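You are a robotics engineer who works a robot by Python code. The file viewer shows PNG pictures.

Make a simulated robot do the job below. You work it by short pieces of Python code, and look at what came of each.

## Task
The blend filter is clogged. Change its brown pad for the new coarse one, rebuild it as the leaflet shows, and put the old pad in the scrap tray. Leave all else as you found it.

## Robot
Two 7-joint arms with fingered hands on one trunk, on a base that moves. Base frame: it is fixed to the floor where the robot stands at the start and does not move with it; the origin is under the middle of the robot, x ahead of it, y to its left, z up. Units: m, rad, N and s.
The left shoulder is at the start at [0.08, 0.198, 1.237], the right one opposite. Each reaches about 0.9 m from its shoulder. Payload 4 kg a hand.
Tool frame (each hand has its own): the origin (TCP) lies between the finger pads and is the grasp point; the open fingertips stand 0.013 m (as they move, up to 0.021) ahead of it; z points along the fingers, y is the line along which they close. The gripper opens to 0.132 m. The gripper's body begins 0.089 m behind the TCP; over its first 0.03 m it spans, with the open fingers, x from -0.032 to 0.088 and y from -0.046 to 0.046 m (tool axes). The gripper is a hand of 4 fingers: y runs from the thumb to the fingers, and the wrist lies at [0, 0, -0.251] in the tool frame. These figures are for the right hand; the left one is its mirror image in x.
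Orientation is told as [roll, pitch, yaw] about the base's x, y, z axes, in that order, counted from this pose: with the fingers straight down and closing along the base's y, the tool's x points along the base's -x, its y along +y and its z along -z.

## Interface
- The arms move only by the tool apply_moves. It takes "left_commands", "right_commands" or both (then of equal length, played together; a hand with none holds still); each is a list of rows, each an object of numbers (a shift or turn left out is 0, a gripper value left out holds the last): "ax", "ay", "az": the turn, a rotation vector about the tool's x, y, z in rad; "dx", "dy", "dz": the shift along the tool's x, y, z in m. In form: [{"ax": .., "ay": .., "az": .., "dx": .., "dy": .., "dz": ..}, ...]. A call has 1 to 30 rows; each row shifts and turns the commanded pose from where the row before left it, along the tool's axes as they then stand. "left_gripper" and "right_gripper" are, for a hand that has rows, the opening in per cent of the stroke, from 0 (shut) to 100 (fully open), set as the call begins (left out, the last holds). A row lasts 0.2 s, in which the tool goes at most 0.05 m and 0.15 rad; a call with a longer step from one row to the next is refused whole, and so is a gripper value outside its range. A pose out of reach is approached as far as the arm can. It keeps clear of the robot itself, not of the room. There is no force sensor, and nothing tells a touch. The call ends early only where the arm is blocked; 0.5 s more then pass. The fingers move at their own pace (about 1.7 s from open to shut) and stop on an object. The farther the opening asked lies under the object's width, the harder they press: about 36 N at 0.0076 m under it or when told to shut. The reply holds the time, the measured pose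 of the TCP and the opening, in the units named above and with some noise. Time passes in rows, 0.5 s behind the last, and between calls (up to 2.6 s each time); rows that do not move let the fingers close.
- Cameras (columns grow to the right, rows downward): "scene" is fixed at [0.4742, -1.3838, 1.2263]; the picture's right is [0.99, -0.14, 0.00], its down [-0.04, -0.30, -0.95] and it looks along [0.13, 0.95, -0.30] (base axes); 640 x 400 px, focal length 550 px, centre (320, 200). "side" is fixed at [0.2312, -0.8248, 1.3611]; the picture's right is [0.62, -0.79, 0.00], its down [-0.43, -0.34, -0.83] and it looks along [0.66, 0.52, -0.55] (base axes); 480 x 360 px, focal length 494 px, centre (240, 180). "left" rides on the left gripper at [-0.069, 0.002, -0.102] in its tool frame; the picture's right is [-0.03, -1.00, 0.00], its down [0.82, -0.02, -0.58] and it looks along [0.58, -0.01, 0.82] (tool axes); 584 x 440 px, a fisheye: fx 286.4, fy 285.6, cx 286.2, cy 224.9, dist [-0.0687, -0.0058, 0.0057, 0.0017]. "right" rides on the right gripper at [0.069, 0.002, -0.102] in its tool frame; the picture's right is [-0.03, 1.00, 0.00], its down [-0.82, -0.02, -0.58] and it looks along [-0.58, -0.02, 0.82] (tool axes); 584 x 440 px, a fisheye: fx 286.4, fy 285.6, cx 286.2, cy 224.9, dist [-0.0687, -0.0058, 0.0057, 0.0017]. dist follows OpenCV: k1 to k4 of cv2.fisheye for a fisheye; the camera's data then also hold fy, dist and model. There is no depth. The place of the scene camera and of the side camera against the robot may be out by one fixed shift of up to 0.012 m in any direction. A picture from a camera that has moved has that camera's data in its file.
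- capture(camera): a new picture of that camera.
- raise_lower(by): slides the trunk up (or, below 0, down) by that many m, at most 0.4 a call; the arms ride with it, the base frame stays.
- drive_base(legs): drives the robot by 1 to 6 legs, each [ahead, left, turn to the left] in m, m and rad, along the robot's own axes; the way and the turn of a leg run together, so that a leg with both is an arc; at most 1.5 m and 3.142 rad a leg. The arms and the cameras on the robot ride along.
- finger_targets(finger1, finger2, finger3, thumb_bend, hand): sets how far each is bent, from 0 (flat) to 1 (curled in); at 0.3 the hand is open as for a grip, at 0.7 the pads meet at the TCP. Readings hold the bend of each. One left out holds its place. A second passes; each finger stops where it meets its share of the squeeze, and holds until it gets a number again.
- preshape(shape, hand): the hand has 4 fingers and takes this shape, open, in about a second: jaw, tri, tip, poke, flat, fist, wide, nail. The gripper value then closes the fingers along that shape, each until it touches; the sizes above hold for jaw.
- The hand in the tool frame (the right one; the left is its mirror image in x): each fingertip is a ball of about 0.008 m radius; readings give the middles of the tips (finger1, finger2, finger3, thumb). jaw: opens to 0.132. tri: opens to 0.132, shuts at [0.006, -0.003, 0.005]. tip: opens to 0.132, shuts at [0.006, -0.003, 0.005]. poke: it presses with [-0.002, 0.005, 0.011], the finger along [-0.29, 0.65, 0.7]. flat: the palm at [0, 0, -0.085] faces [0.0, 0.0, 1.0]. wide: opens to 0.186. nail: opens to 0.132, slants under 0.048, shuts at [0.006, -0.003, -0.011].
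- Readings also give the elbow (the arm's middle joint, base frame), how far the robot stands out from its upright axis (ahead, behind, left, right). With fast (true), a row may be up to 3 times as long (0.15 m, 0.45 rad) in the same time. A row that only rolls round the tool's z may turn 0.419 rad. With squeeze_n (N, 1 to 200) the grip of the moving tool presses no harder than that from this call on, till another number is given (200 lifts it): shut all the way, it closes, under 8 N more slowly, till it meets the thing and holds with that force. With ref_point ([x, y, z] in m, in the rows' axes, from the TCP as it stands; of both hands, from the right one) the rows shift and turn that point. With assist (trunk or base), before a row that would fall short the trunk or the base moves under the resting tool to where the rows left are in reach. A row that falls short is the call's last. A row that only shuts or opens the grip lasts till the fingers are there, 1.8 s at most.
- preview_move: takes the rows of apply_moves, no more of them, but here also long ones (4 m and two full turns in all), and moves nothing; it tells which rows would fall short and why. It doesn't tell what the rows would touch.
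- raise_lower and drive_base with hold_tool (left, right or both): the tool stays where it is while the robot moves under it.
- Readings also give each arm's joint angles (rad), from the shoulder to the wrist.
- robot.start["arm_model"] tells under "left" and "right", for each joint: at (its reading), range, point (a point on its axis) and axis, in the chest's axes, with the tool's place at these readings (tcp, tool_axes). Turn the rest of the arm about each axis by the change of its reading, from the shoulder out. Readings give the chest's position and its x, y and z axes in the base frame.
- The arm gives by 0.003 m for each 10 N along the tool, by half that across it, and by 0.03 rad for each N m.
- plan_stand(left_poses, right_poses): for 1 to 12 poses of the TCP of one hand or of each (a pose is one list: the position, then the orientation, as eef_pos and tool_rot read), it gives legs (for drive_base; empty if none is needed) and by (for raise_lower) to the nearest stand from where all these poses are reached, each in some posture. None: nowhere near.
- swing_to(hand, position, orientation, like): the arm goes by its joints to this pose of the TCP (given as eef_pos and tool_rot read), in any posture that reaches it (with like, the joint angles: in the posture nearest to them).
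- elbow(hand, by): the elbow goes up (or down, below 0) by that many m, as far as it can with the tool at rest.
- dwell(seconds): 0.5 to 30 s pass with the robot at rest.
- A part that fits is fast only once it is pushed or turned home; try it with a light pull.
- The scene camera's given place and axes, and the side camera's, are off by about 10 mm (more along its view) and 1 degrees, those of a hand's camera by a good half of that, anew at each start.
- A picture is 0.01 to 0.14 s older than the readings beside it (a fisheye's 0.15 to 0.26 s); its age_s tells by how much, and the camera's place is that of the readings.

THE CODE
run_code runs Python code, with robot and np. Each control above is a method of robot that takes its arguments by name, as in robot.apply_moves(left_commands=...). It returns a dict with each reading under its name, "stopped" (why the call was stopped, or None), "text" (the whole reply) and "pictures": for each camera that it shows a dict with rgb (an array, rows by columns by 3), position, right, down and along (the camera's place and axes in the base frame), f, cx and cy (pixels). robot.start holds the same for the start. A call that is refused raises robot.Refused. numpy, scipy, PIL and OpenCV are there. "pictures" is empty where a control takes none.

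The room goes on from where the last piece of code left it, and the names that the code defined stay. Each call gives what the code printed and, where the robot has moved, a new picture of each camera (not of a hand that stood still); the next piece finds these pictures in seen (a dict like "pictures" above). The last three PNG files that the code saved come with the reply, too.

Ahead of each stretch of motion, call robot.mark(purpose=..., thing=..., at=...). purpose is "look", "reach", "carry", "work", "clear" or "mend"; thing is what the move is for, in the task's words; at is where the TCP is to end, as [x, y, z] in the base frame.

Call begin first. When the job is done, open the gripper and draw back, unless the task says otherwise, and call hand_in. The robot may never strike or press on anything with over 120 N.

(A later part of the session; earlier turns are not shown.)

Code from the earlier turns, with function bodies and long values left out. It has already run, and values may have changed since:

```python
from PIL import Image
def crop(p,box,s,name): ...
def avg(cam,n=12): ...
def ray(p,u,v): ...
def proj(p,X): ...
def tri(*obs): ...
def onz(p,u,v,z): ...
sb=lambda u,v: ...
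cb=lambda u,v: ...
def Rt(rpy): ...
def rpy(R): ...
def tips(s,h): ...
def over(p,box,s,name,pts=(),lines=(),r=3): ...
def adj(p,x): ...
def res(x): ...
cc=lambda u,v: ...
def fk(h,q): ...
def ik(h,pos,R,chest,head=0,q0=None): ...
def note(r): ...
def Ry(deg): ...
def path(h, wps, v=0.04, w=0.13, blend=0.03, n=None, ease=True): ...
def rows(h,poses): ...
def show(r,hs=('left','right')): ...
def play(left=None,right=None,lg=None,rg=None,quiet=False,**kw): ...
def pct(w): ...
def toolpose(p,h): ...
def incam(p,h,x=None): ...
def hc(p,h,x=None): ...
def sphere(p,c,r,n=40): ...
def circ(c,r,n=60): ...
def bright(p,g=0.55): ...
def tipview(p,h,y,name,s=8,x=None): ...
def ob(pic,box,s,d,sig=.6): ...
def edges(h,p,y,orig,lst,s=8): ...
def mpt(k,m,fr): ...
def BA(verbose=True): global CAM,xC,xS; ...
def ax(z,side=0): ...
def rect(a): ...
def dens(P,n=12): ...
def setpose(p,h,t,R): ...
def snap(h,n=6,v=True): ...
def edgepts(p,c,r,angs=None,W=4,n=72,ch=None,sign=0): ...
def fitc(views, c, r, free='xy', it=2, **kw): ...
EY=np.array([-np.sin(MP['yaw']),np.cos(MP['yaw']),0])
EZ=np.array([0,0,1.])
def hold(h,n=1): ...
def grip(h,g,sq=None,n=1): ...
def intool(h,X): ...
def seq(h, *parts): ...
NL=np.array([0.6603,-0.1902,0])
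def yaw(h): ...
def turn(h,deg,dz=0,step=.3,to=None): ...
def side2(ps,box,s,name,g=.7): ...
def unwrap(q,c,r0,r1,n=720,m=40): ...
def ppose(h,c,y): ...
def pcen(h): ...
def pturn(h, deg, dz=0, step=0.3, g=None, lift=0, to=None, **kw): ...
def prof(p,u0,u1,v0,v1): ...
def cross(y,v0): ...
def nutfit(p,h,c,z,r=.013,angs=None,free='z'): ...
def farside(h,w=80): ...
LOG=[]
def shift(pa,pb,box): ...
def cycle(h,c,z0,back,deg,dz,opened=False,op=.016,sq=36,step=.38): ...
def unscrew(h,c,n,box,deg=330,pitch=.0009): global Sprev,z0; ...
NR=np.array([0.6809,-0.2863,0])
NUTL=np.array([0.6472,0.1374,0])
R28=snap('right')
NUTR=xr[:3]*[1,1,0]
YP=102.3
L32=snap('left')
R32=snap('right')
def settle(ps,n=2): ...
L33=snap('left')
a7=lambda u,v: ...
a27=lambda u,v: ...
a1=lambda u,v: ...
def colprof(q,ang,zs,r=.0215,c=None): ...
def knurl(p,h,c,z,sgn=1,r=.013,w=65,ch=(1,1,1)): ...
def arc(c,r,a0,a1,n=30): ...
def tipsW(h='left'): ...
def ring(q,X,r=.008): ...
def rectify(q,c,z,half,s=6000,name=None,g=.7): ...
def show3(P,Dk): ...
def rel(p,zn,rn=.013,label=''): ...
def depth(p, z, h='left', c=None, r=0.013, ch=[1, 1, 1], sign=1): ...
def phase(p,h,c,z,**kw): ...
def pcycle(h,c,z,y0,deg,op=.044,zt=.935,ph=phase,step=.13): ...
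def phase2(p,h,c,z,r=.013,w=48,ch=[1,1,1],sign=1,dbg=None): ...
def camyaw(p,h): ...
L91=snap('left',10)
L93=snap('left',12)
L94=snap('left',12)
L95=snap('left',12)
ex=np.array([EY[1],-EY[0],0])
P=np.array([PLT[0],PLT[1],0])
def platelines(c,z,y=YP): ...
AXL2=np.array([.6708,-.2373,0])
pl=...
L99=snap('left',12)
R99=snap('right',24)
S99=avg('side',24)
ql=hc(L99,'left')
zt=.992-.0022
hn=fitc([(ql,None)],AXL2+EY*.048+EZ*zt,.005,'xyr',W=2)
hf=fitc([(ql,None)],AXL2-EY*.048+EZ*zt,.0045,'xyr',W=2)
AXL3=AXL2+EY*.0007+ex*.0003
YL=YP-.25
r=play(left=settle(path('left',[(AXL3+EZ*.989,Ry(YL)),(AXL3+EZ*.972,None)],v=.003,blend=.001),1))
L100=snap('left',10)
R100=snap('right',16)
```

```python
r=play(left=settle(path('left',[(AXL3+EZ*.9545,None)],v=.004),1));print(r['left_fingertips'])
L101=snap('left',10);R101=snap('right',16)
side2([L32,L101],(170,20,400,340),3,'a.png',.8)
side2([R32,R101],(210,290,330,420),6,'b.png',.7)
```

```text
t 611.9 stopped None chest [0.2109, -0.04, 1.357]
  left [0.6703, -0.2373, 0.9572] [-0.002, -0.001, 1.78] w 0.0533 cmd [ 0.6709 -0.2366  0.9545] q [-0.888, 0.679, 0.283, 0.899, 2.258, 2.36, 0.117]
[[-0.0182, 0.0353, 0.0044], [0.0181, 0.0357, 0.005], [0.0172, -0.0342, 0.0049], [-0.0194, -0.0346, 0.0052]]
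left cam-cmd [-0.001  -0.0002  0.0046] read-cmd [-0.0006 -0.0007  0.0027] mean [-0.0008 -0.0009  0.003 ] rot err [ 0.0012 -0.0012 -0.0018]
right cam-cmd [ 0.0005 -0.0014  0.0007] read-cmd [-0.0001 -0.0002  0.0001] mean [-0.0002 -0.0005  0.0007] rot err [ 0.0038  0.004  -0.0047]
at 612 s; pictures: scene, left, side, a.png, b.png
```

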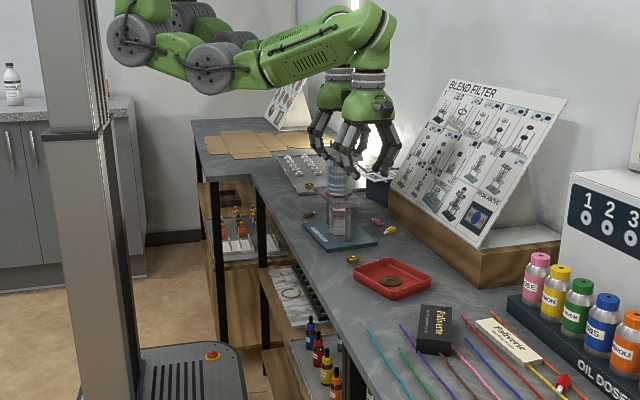

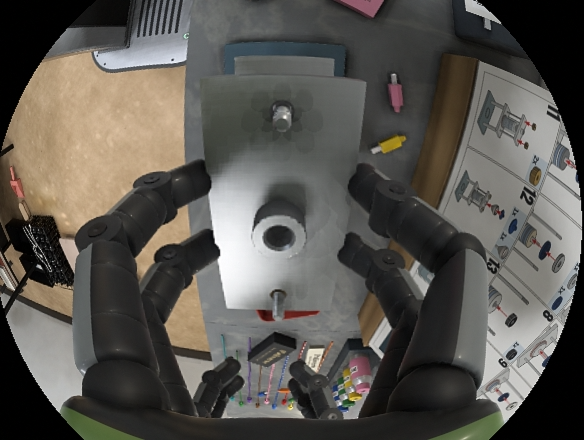

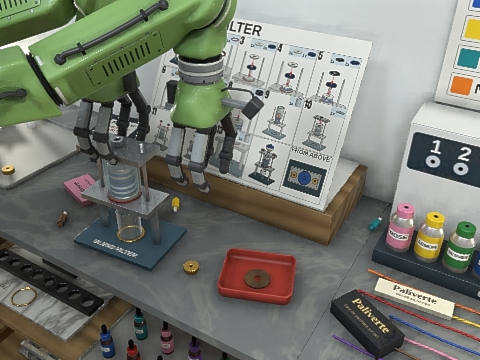

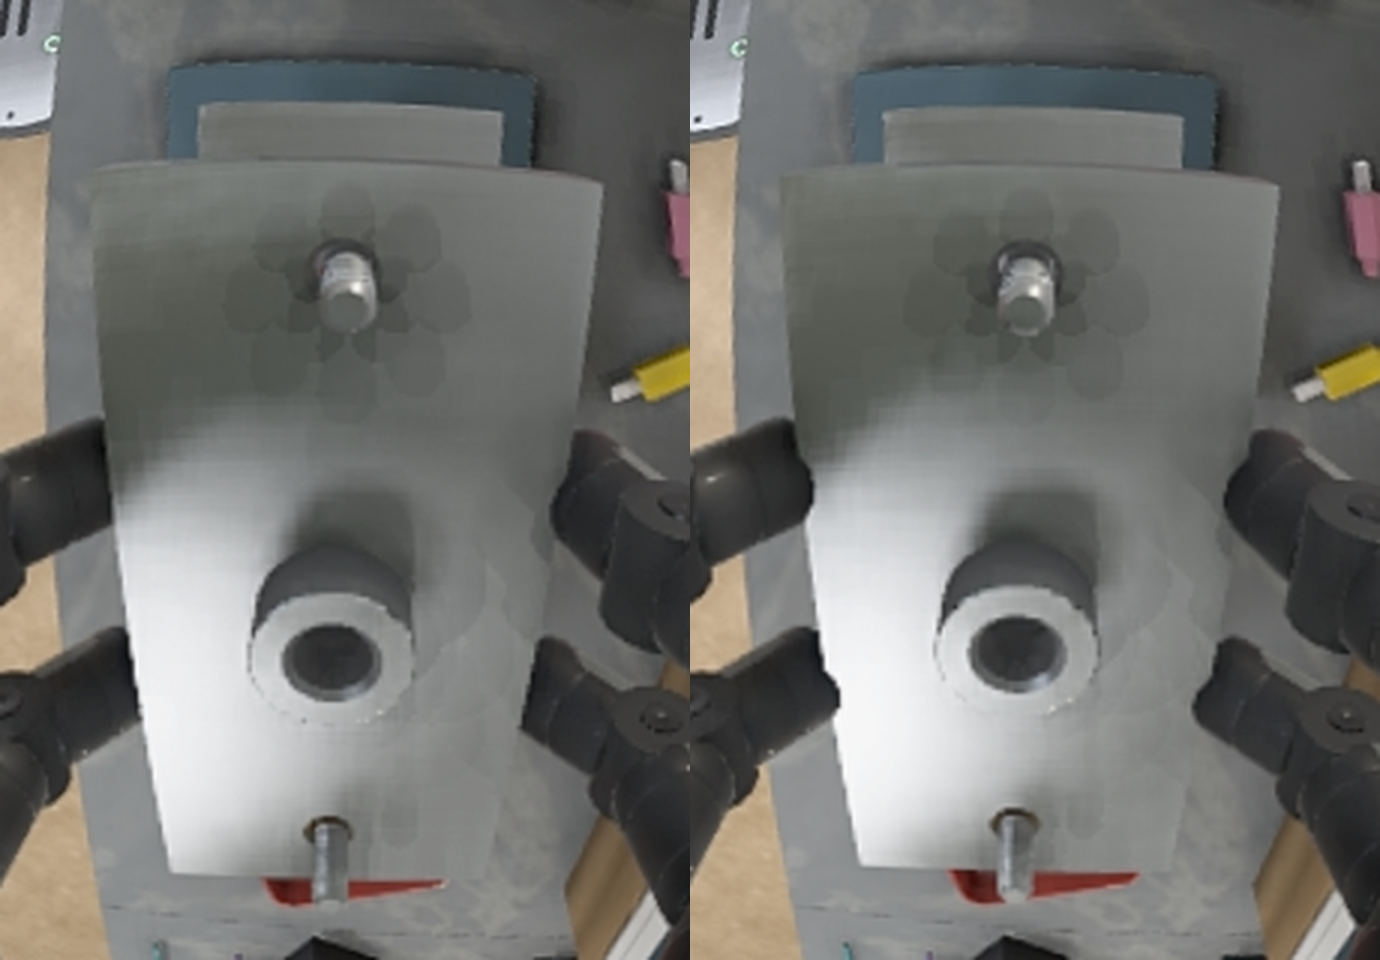

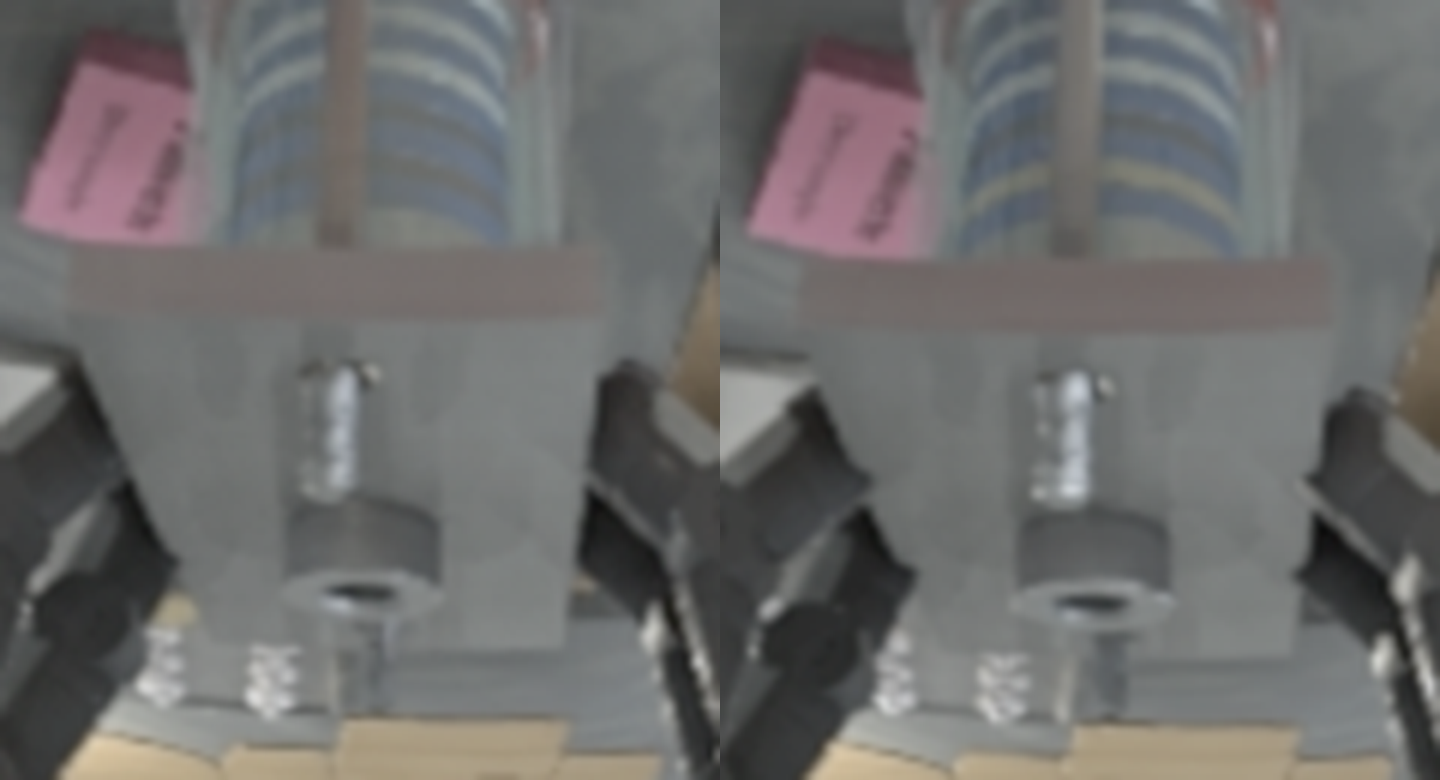

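```python
robot.mark(purpose='clear',thing='top plate',at=[.6709,-.2366,1.01])
r=grip('left',pct(.076))
L102=snap('left',10);R102=snap('right',16)
for i,(a,b) in enumerate(LOG[:16]):
    h='left' if a['cmd'][1]>-.24 else 'right'
    print(i,h,a['cmd'],round(np.degrees(rpy(toolpose(a,h)[1])[2])),b['cmd'],round(np.degrees(rpy(toolpose(b,h)[1])[2])))
for k in ('L10','L15','R25','R26'):
    p=globals()[k];h='left' if k[0]=='L' else 'right';print(k,p.get('cmd'),round(np.degrees(rpy(toolpose(p,h)[1])[2])))
W=Image.new('RGB',(1440,800))
for i,k in enumerate(('L10','L15','R25','R26')): W.paste(over(bright(globals()[k],.8),(220,130,340,290),3,None),(360*i,0))
W.save('a.png')
side2([R101,R102],(210,290,330,420),6,'b.png',.7)
```

```text
t 613.3 stopped None chest [0.2106, -0.0386, 1.356]
  left [0.67, -0.2371, 0.9573] [0.0, -0.002, 1.78] w 0.0748 cmd [ 0.6709 -0.2366  0.9545] q [-0.888, 0.679, 0.281, 0.897, 2.26, 2.358, 0.119]
  tips [[-0.0178, 0.0465, 0.0054], [0.0177, 0.0459, 0.0054], [0.0184, -0.046, 0.0049], [-0.0189, -0.0454, 0.0049]] bend [0.47, 0.47, 0.47, 0.48]
left cam-cmd [-0.0015  0.0015  0.0052] read-cmd [-0.0009 -0.0005  0.0028] mean [-0.0008 -0.0005  0.0032] rot err [ 0.0011  0.0012 -0.0005]
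right cam-cmd [ 0.0005 -0.0011  0.0009] read-cmd [-0.0001  0.0001  0.0002] mean [-0.0001 -0.0006  0.0007] rot err [ 0.0027  0.0037 -0.0047]
0 left [ 0.6603 -0.1902  0.973 ] -40 [ 0.6603 -0.1902  0.9755] -92
1 left [ 0.6603 -0.1902  0.9735] -40 [ 0.6603 -0.1902  0.9765] -93
2 left [ 0.6603 -0.1902  0.9744] -40 [ 0.6603 -0.1902  0.9774] -93
3 left [ 0.6603 -0.1902  0.9752] -68 [ 0.6603 -0.1902  0.9782] -92
4 right [ 0.6809 -0.2863  0.9712] -145 [ 0.6809 -0.2863  0.9722] -170
5 right [ 0.6809 -0.2863  0.9721] -145 [ 0.6809 -0.2863  0.9731] -170
6 right [ 0.6809 -0.2863  0.973 ] -145 [ 0.6809 -0.2863  0.976 ] -170
7 right [ 0.6809 -0.2863  0.9738] -145 [ 0.6809 -0.2863  0.9768] -170
8 right [ 0.6809 -0.2863  0.9728] -145 [ 0.6809 -0.2863  0.9768] -170
9 left [ 0.6711 -0.2376  0.9365] 60 [ 0.6711 -0.2376  0.9367] 143
10 left [ 0.6711 -0.2376  0.9367] 60 [ 0.6711 -0.2376  0.9369] 142
11 left [ 0.6711 -0.2376  0.9367] 58 [ 0.6711 -0.2376  0.9369] 146
12 left [ 0.6711 -0.2376  0.9369] 59 [ 0.6711 -0.2376  0.9371] 146
13 left [ 0.6711 -0.2376  0.9371] 58 [ 0.6711 -0.2376  0.9373] 145
14 left [ 0.6711 -0.2376  0.9373] 58 [ 0.6711 -0.2376  0.9375] 146
15 left [ 0.6707 -0.238   0.9377] 59 [ 0.6707 -0.238   0.938 ] 146
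L10 [ 0.6603 -0.1902  0.9715] 102
L15 [ 0.6564 -0.1726  0.9715] 103
R25 [ 0.6624 -0.2879  0.972 ] 5
R26 [ 0.663  -0.2879  0.9703] 5
at 613 s; pictures: scene, left, side, a.png, b.png
```

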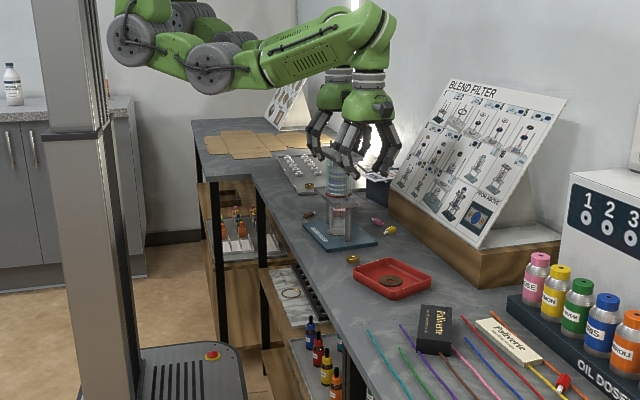

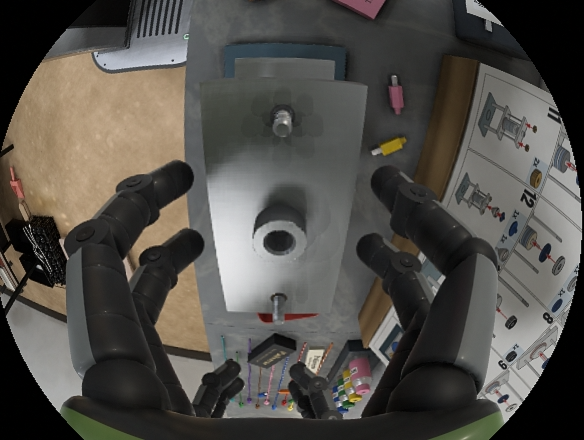

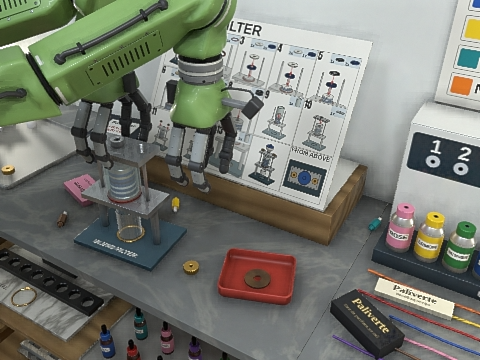

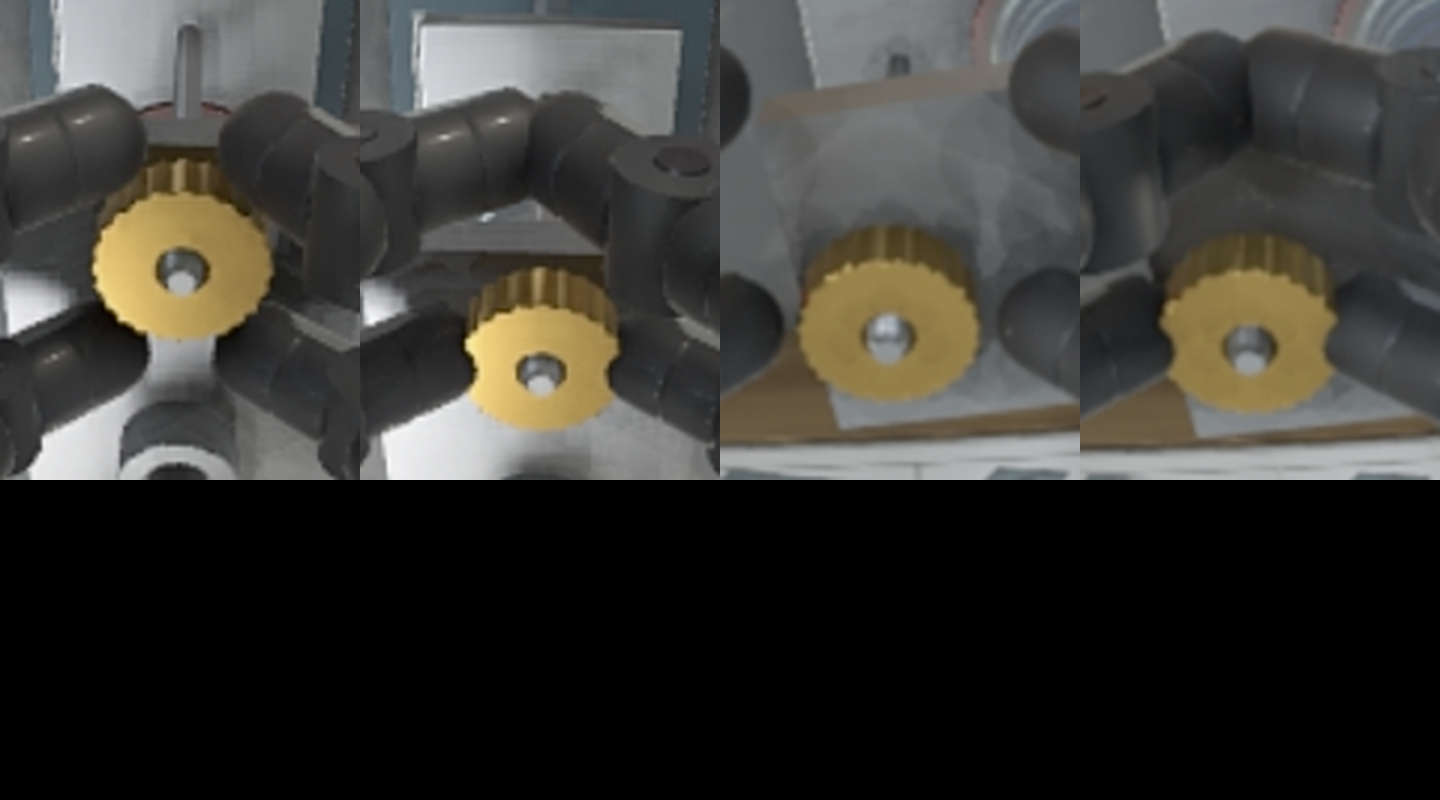

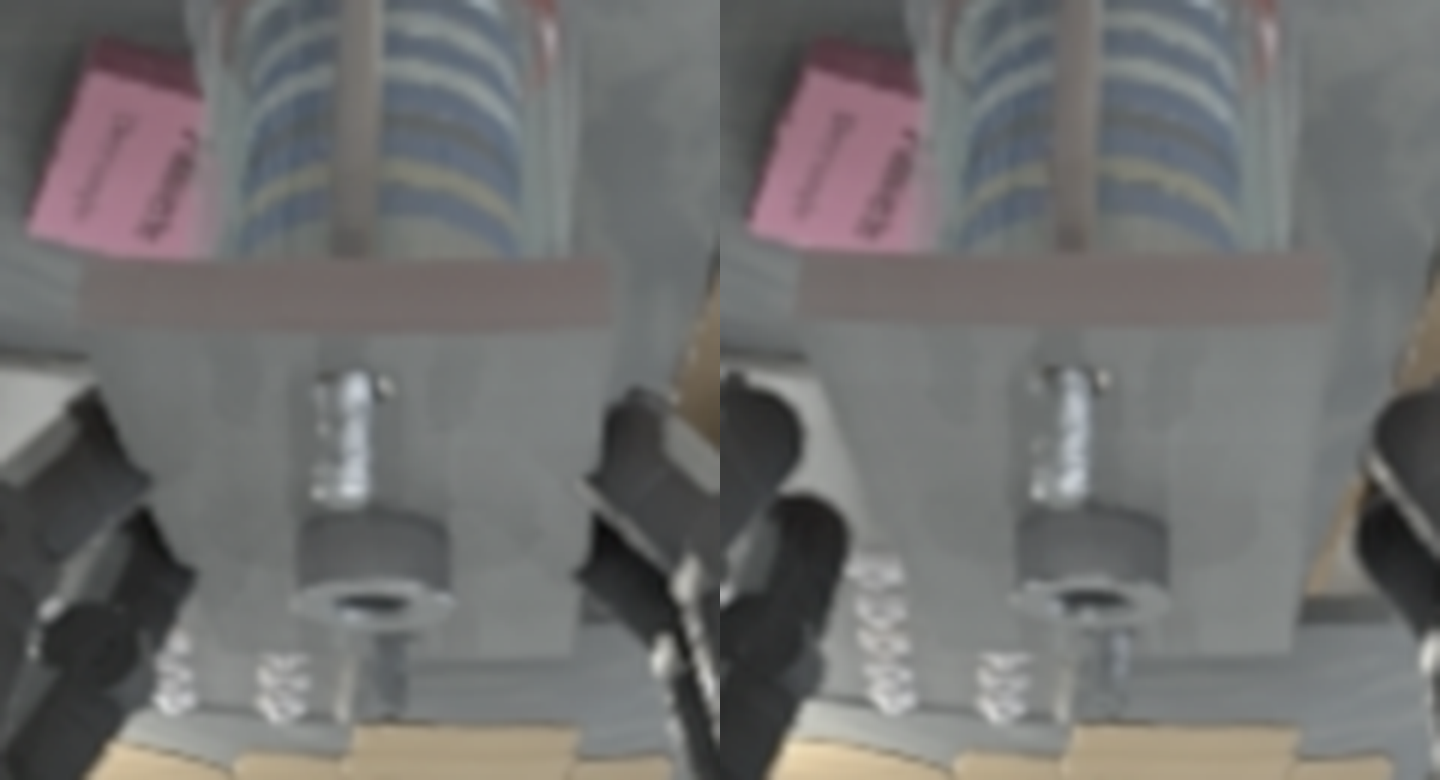

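```python
q=hc(L91,'left');xl=fitc([(q,np.r_[-170:20:5.])],np.array([NUTL[0],NUTL[1],.7761]),.013,'xy',ch=[1,0,-1],sign=-1)
q=hc(R102,'right');xr=fitc([(q,None)],np.array([NUTR[0],NUTR[1],.7722]),.013,'xy',ch=[1,0,-1],sign=-1)
def fingers(d,T,c,y,col,op=.022):
    for sx in(-1,1):
        for sy in(-1,1):
            d.line(T(circ(c+Ry(y)@np.array([sx*.018,sy*(op/2+.008),0]),.008)),fill=col)
            d.line(T(circ(c+Ry(y)@np.array([sx*.018,sy*(op/2+.03),0]),.004)),fill=col)
im,d,T=rectify(hc(L91,'left'),xl,.772,.07,5000)
fingers(d,T,xl[:3],YP,'red');fingers(d,T,xl[:3],185,'lime');im.save('a.png')
im,d,T=rectify(q,xr,.775,.1,4000)
fingers(d,T,xr[:3],YP,'red');fingers(d,T,xr[:3],140,'lime');im.save('b.png')
print([(k,globals()[k]['cmd'],round(np.degrees(rpy(toolpose(globals()[k],'right' if k[0]=='R' else 'left')[1])[2]))) for k in ['R%d'%i for i in range(27,32)]+['L%d'%i for i in range(17,27)] if k in globals() and isinstance(globals()[k],dict) and 'cmd' in globals()[k]])
```

```text
fit [0.6465 0.1375 0.7761 0.013 ] n 38 med 0.05
fit [ 0.676  -0.3849  0.7722  0.013 ] n 72 med 0.1
[('R27', array([ 0.6981, -0.2917,  0.9708]), 163), ('R28', array([ 0.6809, -0.2863,  1.    ]), -170), ('R29', array([ 0.655 , -0.388 ,  0.7725]), 103), ('R30', array([ 0.655 , -0.388 ,  0.7775]), 103), ('R31', array([ 0.655 , -0.388 ,  0.7775]), 103), ('L17', array([ 0.6434, -0.1964,  0.976 ]), -160), ('L18', array([ 0.6434, -0.1964,  0.98  ]), -160), ('L19', array([ 0.6603, -0.1902,  0.972 ]), -40), ('L20', array([ 0.6603, -0.1902,  0.973 ]), -92), ('L21', array([ 0.6603, -0.1902,  0.973 ]), -93), ('L22', array([ 0.6603, -0.1902,  1.005 ]), -93), ('L23', array([0.648, 0.13 , 0.8  ]), -175), ('L24', array([0.648 , 0.13  , 0.7805]), -175), ('L25', array([0.648 , 0.13  , 0.7805]), -175), ('L26',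 array([0.648 , 0.13  , 0.7783]), -175)]
at 613 s; pictures: a.png, b.png
```

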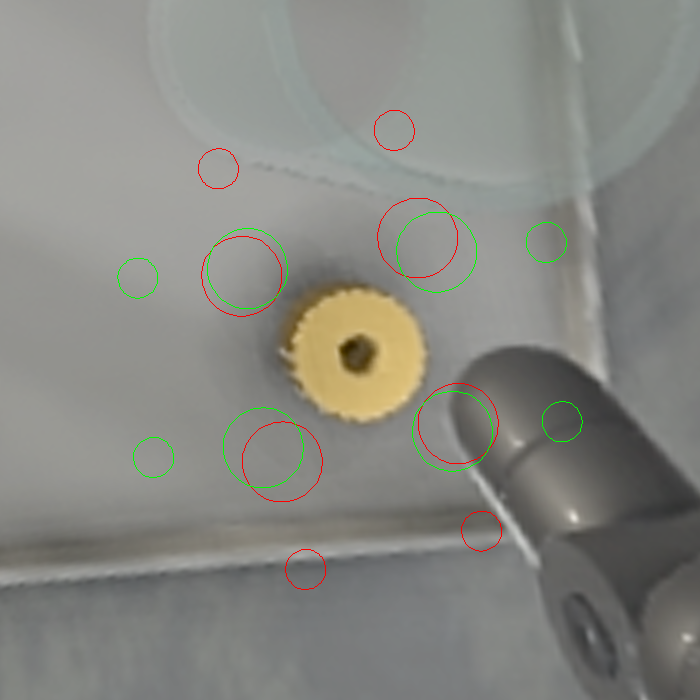

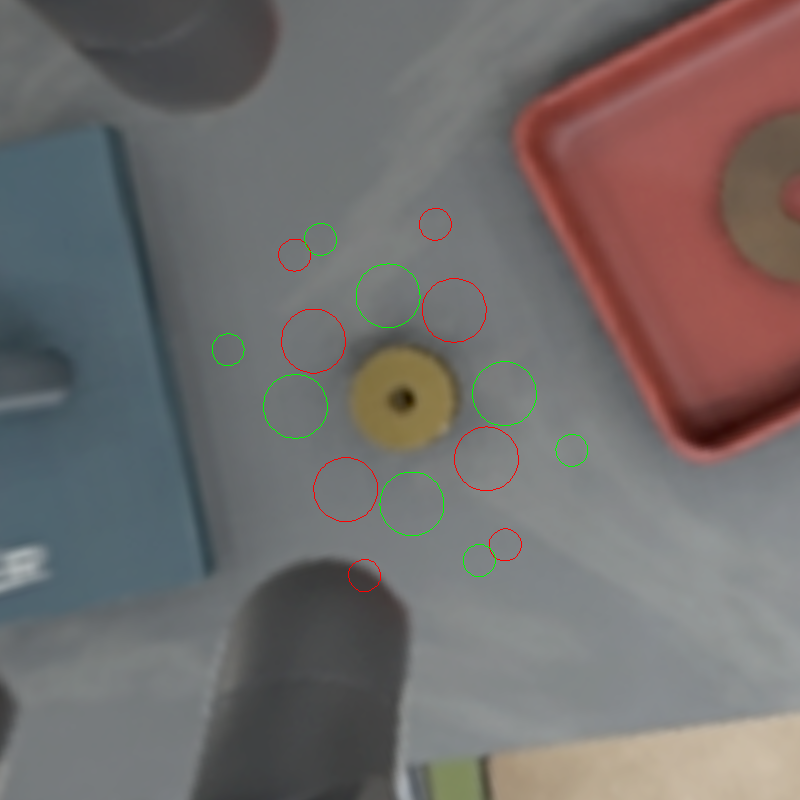

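```python
NLp=np.array([.6467,.1375,0]);NRp=np.array([.6761,-.3852,0])
robot.mark(purpose='reach',thing='brass nuts',at=[.6467,.1375,.779])
pl=path('left',[(AXL3+EZ*1.01,None),(AXL3+EY*.13+EZ*1.01,Ry(130)),(NLp+EZ*.90,Ry(181)),(NLp+EZ*.7790,Ry(185))],v=.035,w=.14,blend=[.025,.08,.05])
pr=hold('right',5)+path('right',[(NRp+np.array([.004,-.004,.87]),None),(NRp+EZ*.7757,None)],v=.018,blend=.04)
print(len(pl),len(pr))
# the left fingers stay wide till they are off the plate
r=play(left=pl[:3],quiet=True)
r=play(left=settle(pl[3:],2),right=pr[3:],lg=pct(.025),rg=pct(.025))
L103=snap('left',8);R103=snap('right',8)
xl=nutfit(L103,'left',NLp,.7761,angs=farside('left',95),free='xyz');xr=nutfit(R103,'right',NRp,.7722,angs=farside('right',95),free='xyz')
print(intool('left',xl),intool('right',xr))
side2([L103,R103],(190,120,370,300),4,'a.png',.7)
```

```text
18 17
t 618.6 stopped None chest [0.21, -0.0378, 1.3572]
  left [0.6474, 0.1357, 0.7817] [0.005, -0.001, -3.059] w 0.0242 cmd [0.6467 0.1375 0.779 ] q [-0.176, 0.009, 0.197, 1.491, 2.431, 2.093, 1.016]
  right [0.6765, -0.3859, 0.7773] [-0.002, 0.001, 1.783] w 0.0222 cmd [ 0.6761 -0.3852  0.7757] q [0.508, -0.164, 0.75, 0.969, 2.541, 1.885, -1.227]
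left cam-cmd [ 0.0004 -0.0001  0.0031] read-cmd [ 0.0007 -0.0018  0.0027] mean [-0.0006 -0.0005  0.0031] rot err [-0.0041  0.0009 -0.0055]
right cam-cmd [-0.0003 -0.0007  0.001 ] read-cmd [ 0.0004 -0.0007  0.0016] mean [-0.0001 -0.0006  0.0007] rot err [ 0.001  -0.0013 -0.0051]
fit [0.6471 0.1358 0.7738 0.013 ] n 48 med 0.07
fit [ 0.6759 -0.3846  0.7711  0.013 ] n 48 med 0.07
[0.0003 0.0017 0.0052] [-0.0006  0.0001  0.0046]
at 619 s; pictures: scene, right, left, side, a.png
```

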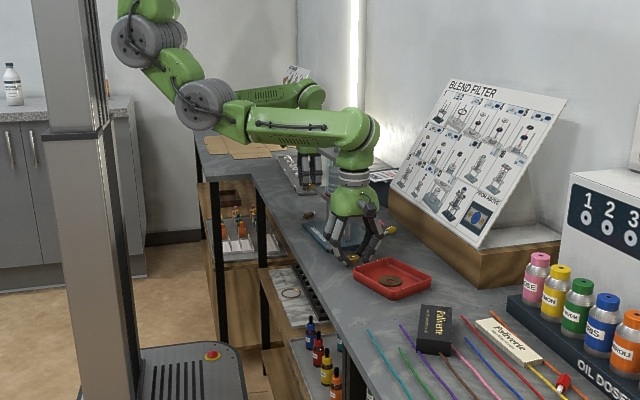

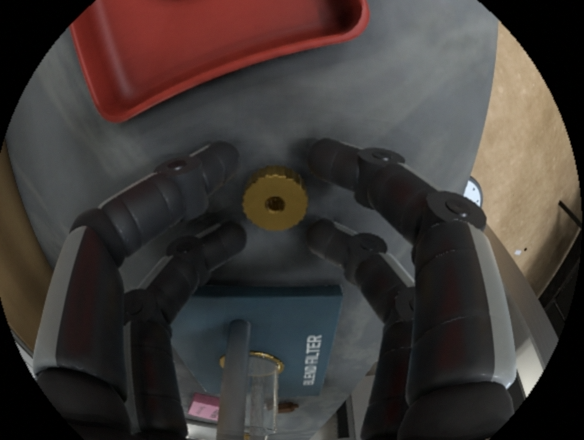

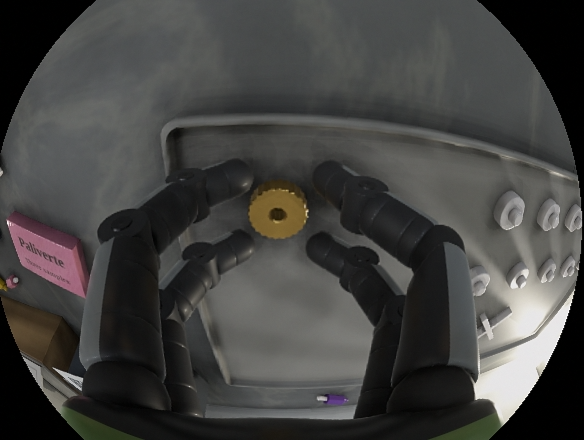

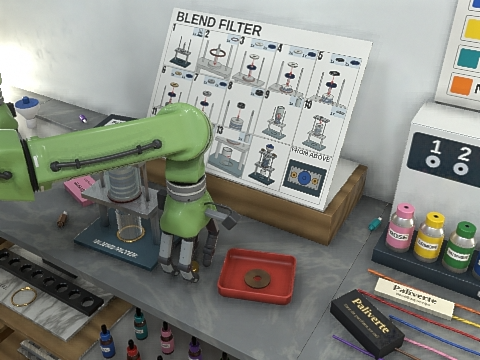

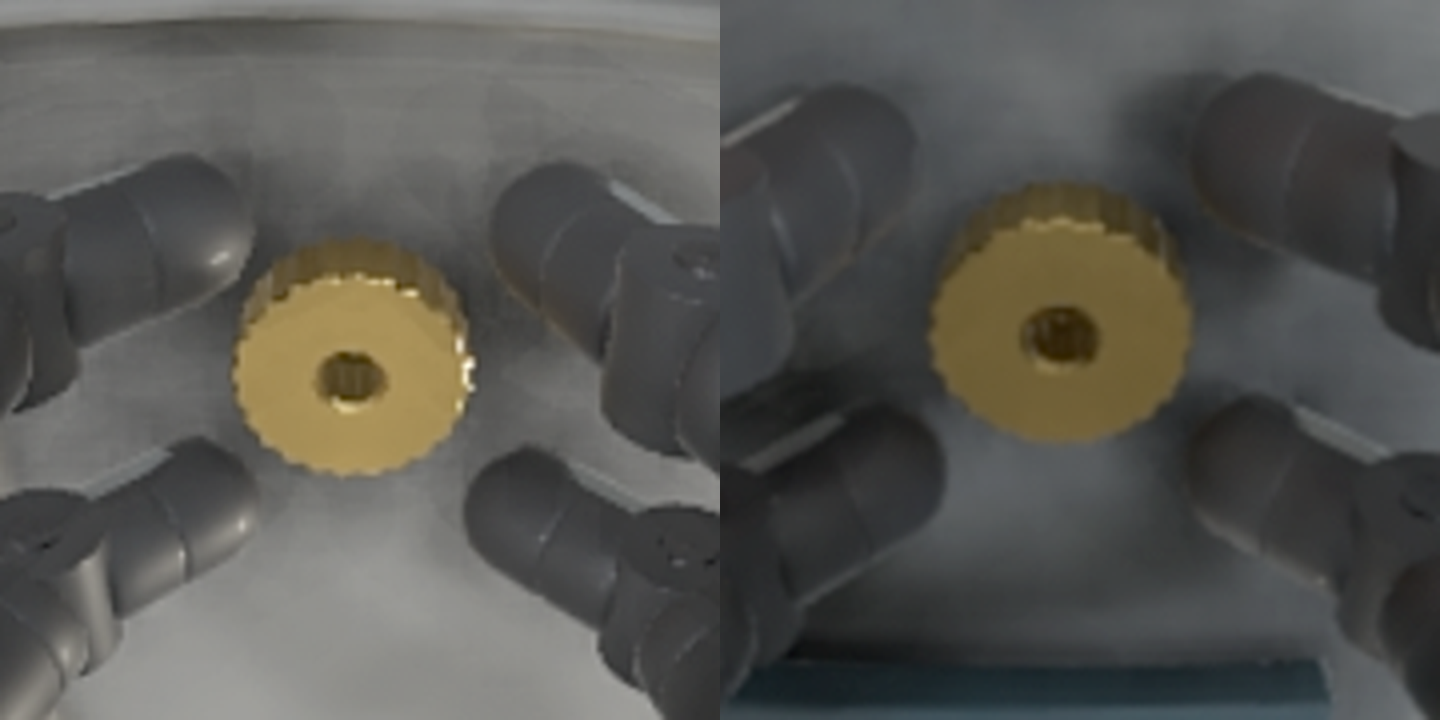

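```python
NLp=np.array([.6470,.1361,0]);NRp=np.array([.6760,-.3848,0])
r=play(left=path('left',[(NLp+EZ*.7772,None)],ease=False),right=path('right',[(NRp+EZ*.7744,None)],ease=False),quiet=True)
r=play(left=hold('left',1),right=hold('right',1),lg=0,rg=0,squeeze_n=18);print(r['left_fingertips'],r['right_fingertips'])
L104=snap('left',8);R104=snap('right',8)
side2([L104,R104],(190,120,370,300),4,'a.png',.7)
xl=nutfit(L104,'left',NLp,.774,angs=farside('left',75),free='xyz');xr=nutfit(R104,'right',NRp,.771,angs=farside('right',75),free='xyz')
print(intool('left',xl),intool('right',xr))
```

```text
t 621.1 stopped None chest [0.2101, -0.0379, 1.3572]
  left [0.6476, 0.135, 0.7784] [0.005, -0.001, -3.059] w 0.0 cmd [0.647  0.1361 0.7772] q [-0.18, 0.014, 0.192, 1.485, 2.436, 2.086, 1.025]
  right [0.6758, -0.3853, 0.776] [-0.002, 0.001, 1.783] w 0.0 cmd [ 0.676  -0.3848  0.7744] q [0.508, -0.162, 0.745, 0.967, 2.545, 1.878, -1.223]
[[-0.0183, 0.0054, 0.0046], [0.0185, 0.0042, 0.005], [0.0178, -0.006, 0.0052], [-0.0189, -0.0036, 0.0053]] [[0.0181, 0.0053, 0.0059], [-0.0178, 0.0061, 0.0041], [-0.0186, -0.0047, 0.0044], [0.0188, -0.0041, 0.0055]]
left cam-cmd [0.0003 0.0002 0.0037] read-cmd [ 0.0006 -0.0011  0.0012] mean [-0.0004 -0.0004  0.003 ] rot err [-0.0045  0.0005 -0.0057]
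right cam-cmd [0.0003 0.0004 0.0009] read-cmd [-0.0002 -0.0005  0.0016] mean [-0.     -0.0006  0.0008] rot err [ 0.0002 -0.002  -0.0039]
fit [0.6452 0.1364 0.7773 0.013 ] n 37 med 0.14
fit [ 0.6754 -0.3852  0.773   0.013 ] n 38 med 0.14
[-0.0018 -0.0005 -0.0001] [0.0003 0.0007 0.0014]
at 621 s; pictures: scene, right, left, side, a.png
```

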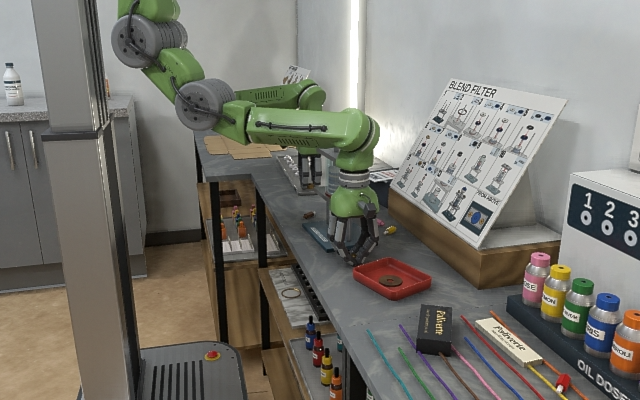

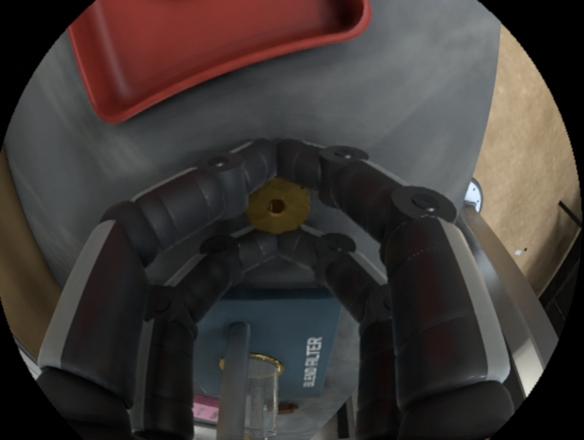

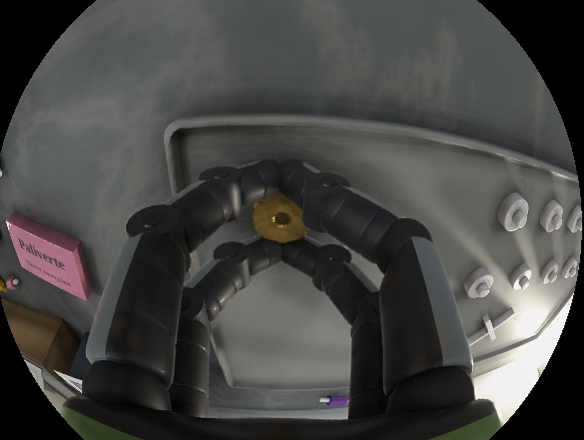

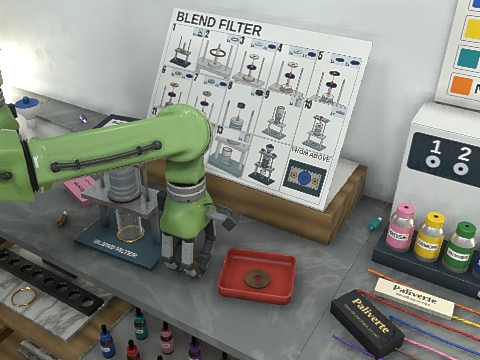

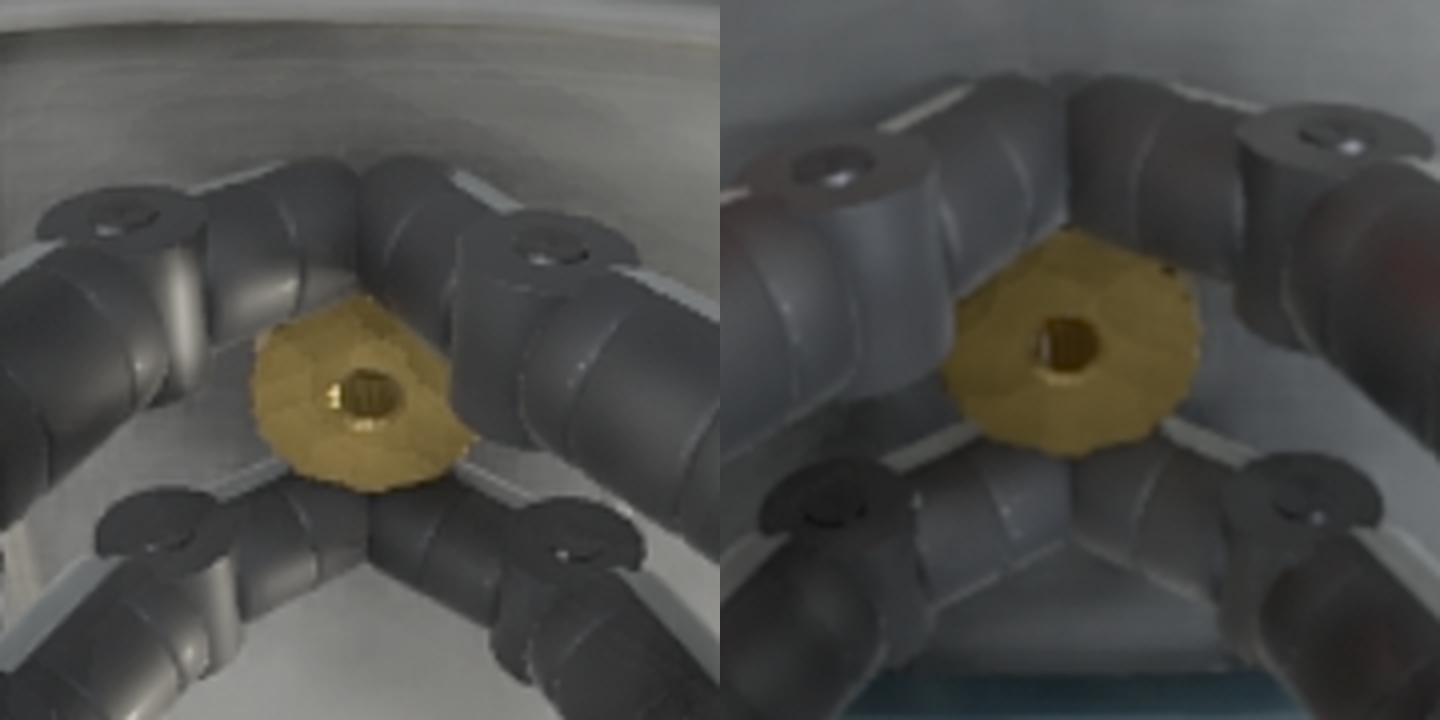

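```python
NRc=np.array([NR[0],NR[1],0]);NLc=np.array([NL[0],NL[1],0])
robot.mark(purpose='carry',thing='right brass nut',at=[.6809,-.2863,.976])
pr=seq('right',([(NRp+EZ*.785,None)],dict(v=.007,ease=False)),
 ([(NRp+np.array([.003,-.004,.93]),Ry(130)),(np.array([.680,-.365,1.018]),Ry(163)),(NRc+EZ*1.018,Ry(188)),(NRc+EZ*.993,None)],dict(v=.03,w=.14,blend=[.04,.04,.01])))
pl=seq('left',([(NLp+EZ*.788,None)],dict(v=.007,ease=False)),
 ([(NLp+EZ*.90,Ry(205)),(np.array([.645,.02,1.0]),Ry(262))],dict(v=.025,w=.13,blend=.06)))
print(len(pl),len(pr))
r=play(left=pl,right=settle(pr,2));print(r['right_fingertips'])
R105=snap('right',12);S105=avg('side',24);C105=avg('scene',24)
side2([R28,R105],(170,60,400,330),3,'a.png',.7)
crop(bright(S105,.7),(105,105,185,185),11,'c.png')
crop(bright(C105,.7),(315,115,375,185),13,'b.png')
```

```text
16 17
t 625.5 stopped None chest [0.2105, -0.0373, 1.3598]
  left [0.6444, 0.0181, 1.004] [-0.005, 0.0, -1.713] w 0.0 cmd [0.645 0.02  1.   ] q [-0.473, -0.271, 1.307, 1.025, 1.827, 2.88, 2.059]
  right [0.6807, -0.2843, 0.9942] [-0.003, 0.001, -3.004] w 0.0 cmd [ 0.6809 -0.2863  0.993 ] q [0.258, -0.501, 1.534, 0.949, 2.068, 2.613, -2.943]
[[0.0176, 0.0069, 0.0046], [-0.0178, 0.0061, 0.0041], [-0.0176, -0.0052, 0.0052], [0.0188, -0.0041, 0.0055]]
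right cam-cmd [-0.0001  0.0004  0.    ] read-cmd [-0.0002  0.002   0.0012] mean [-0.     -0.0004  0.0007] rot err [ 0.0024 -0.0022 -0.0012]
at 625 s; pictures: scene, right, left, side, a.png, c.png, b.png
```

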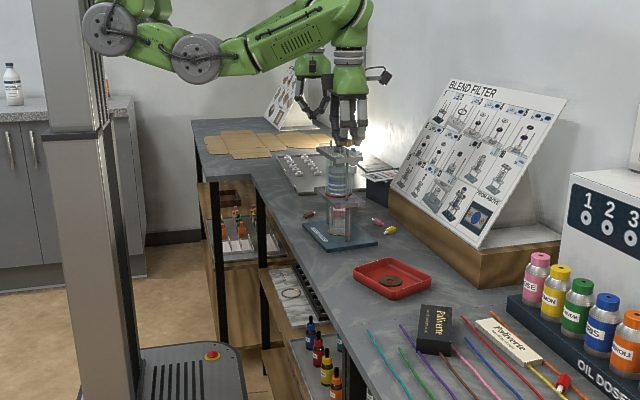

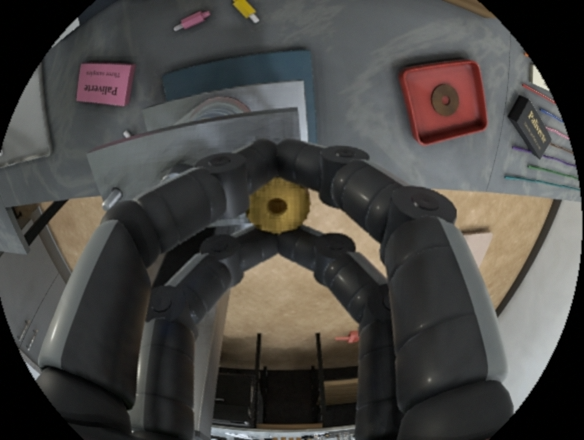

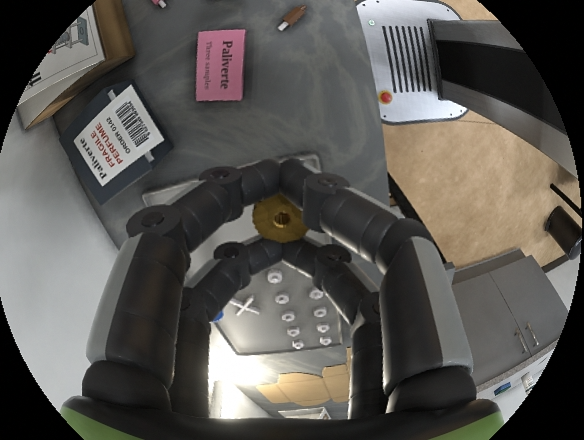

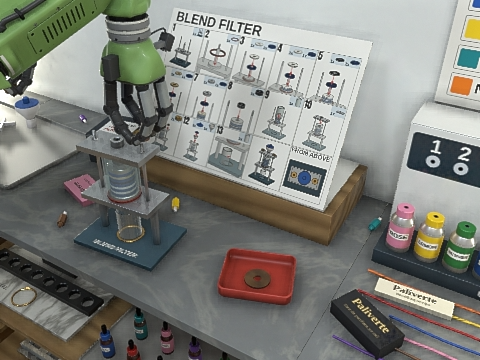

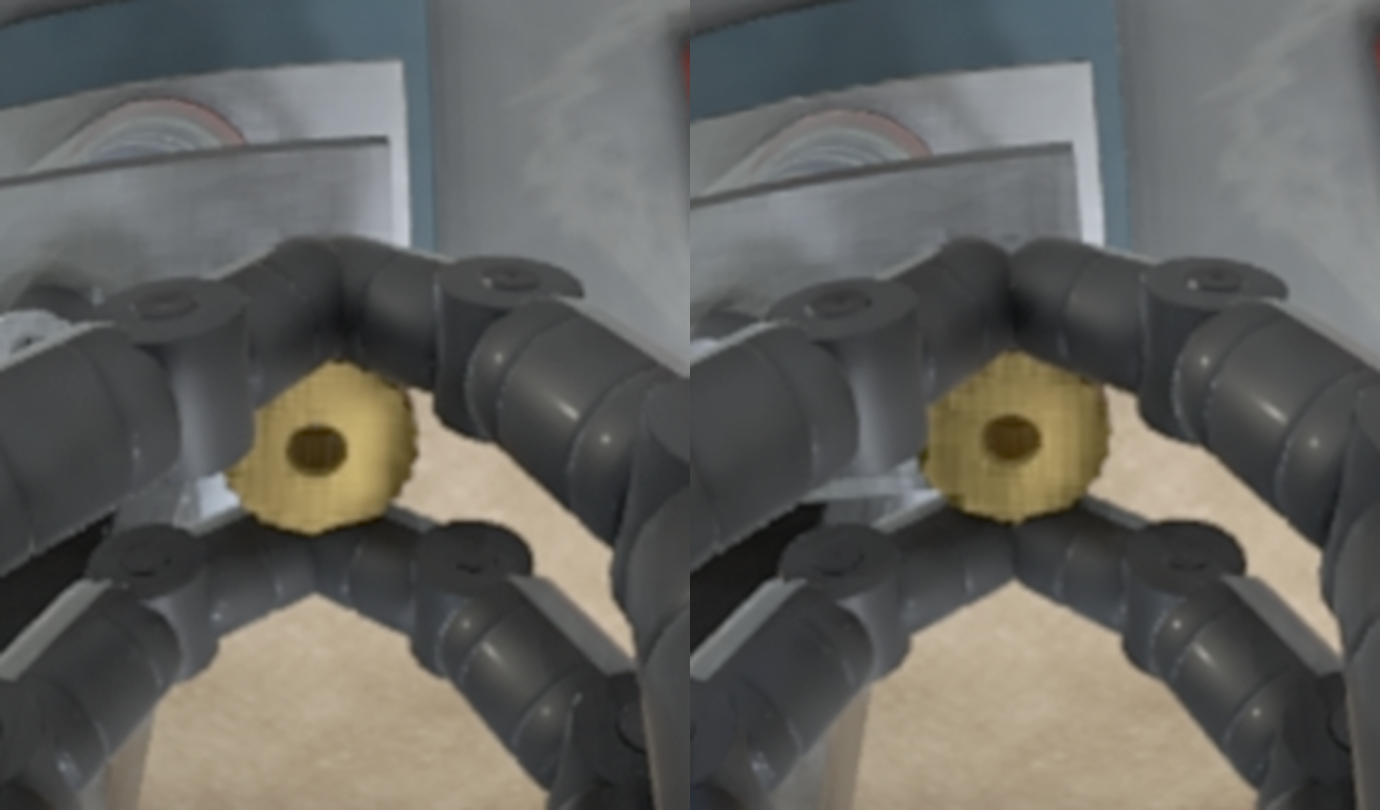

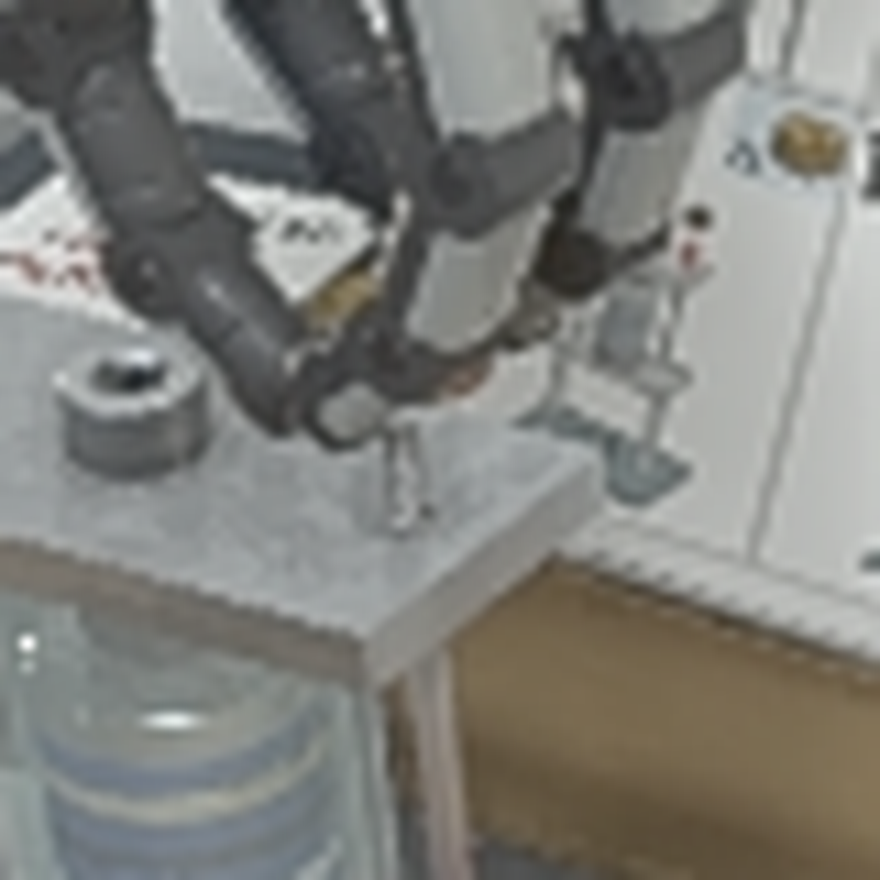

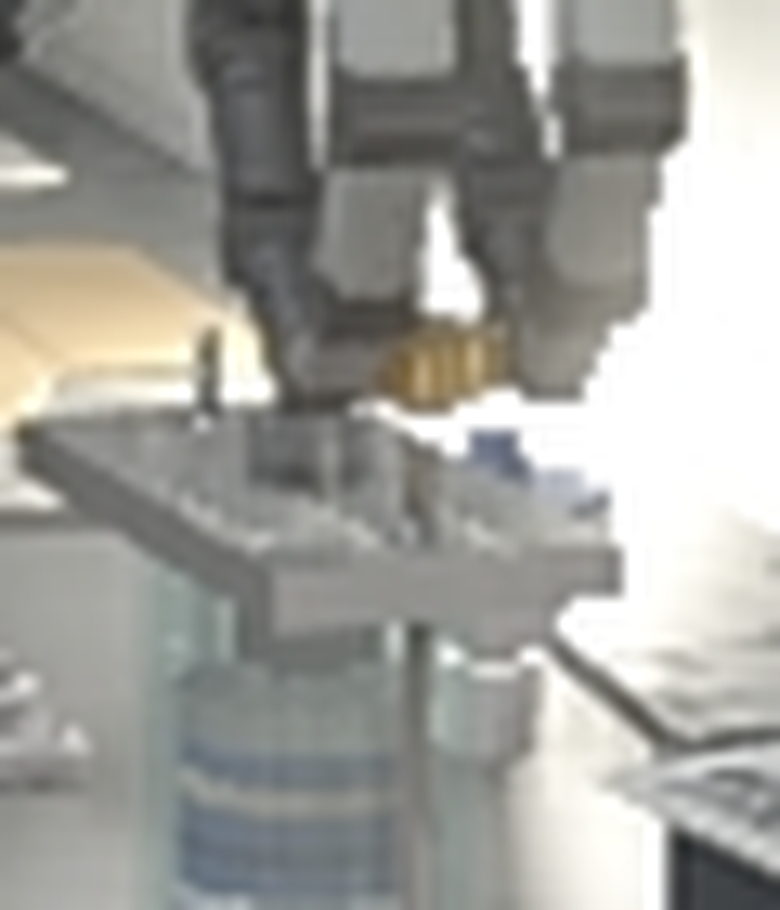

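```python
ref=LOG[6][1];ref2=LOG[5][1]
W=Image.new('RGB',(1500,1000))
for i,p in enumerate((ref,R105)): W.paste(over(bright(p,.7),(75,35,325,245),3,None),(750*i,0))
for i,p in enumerate((ref,R105)): W.paste(over(bright(p,.7),(235,170,325,214+0),8,None),(750*i,640))
W.save('a.png');print(ref['cmd'])
```

```text
[ 0.6809 -0.2863  0.976 ]
at 625 s; pictures: a.png
```

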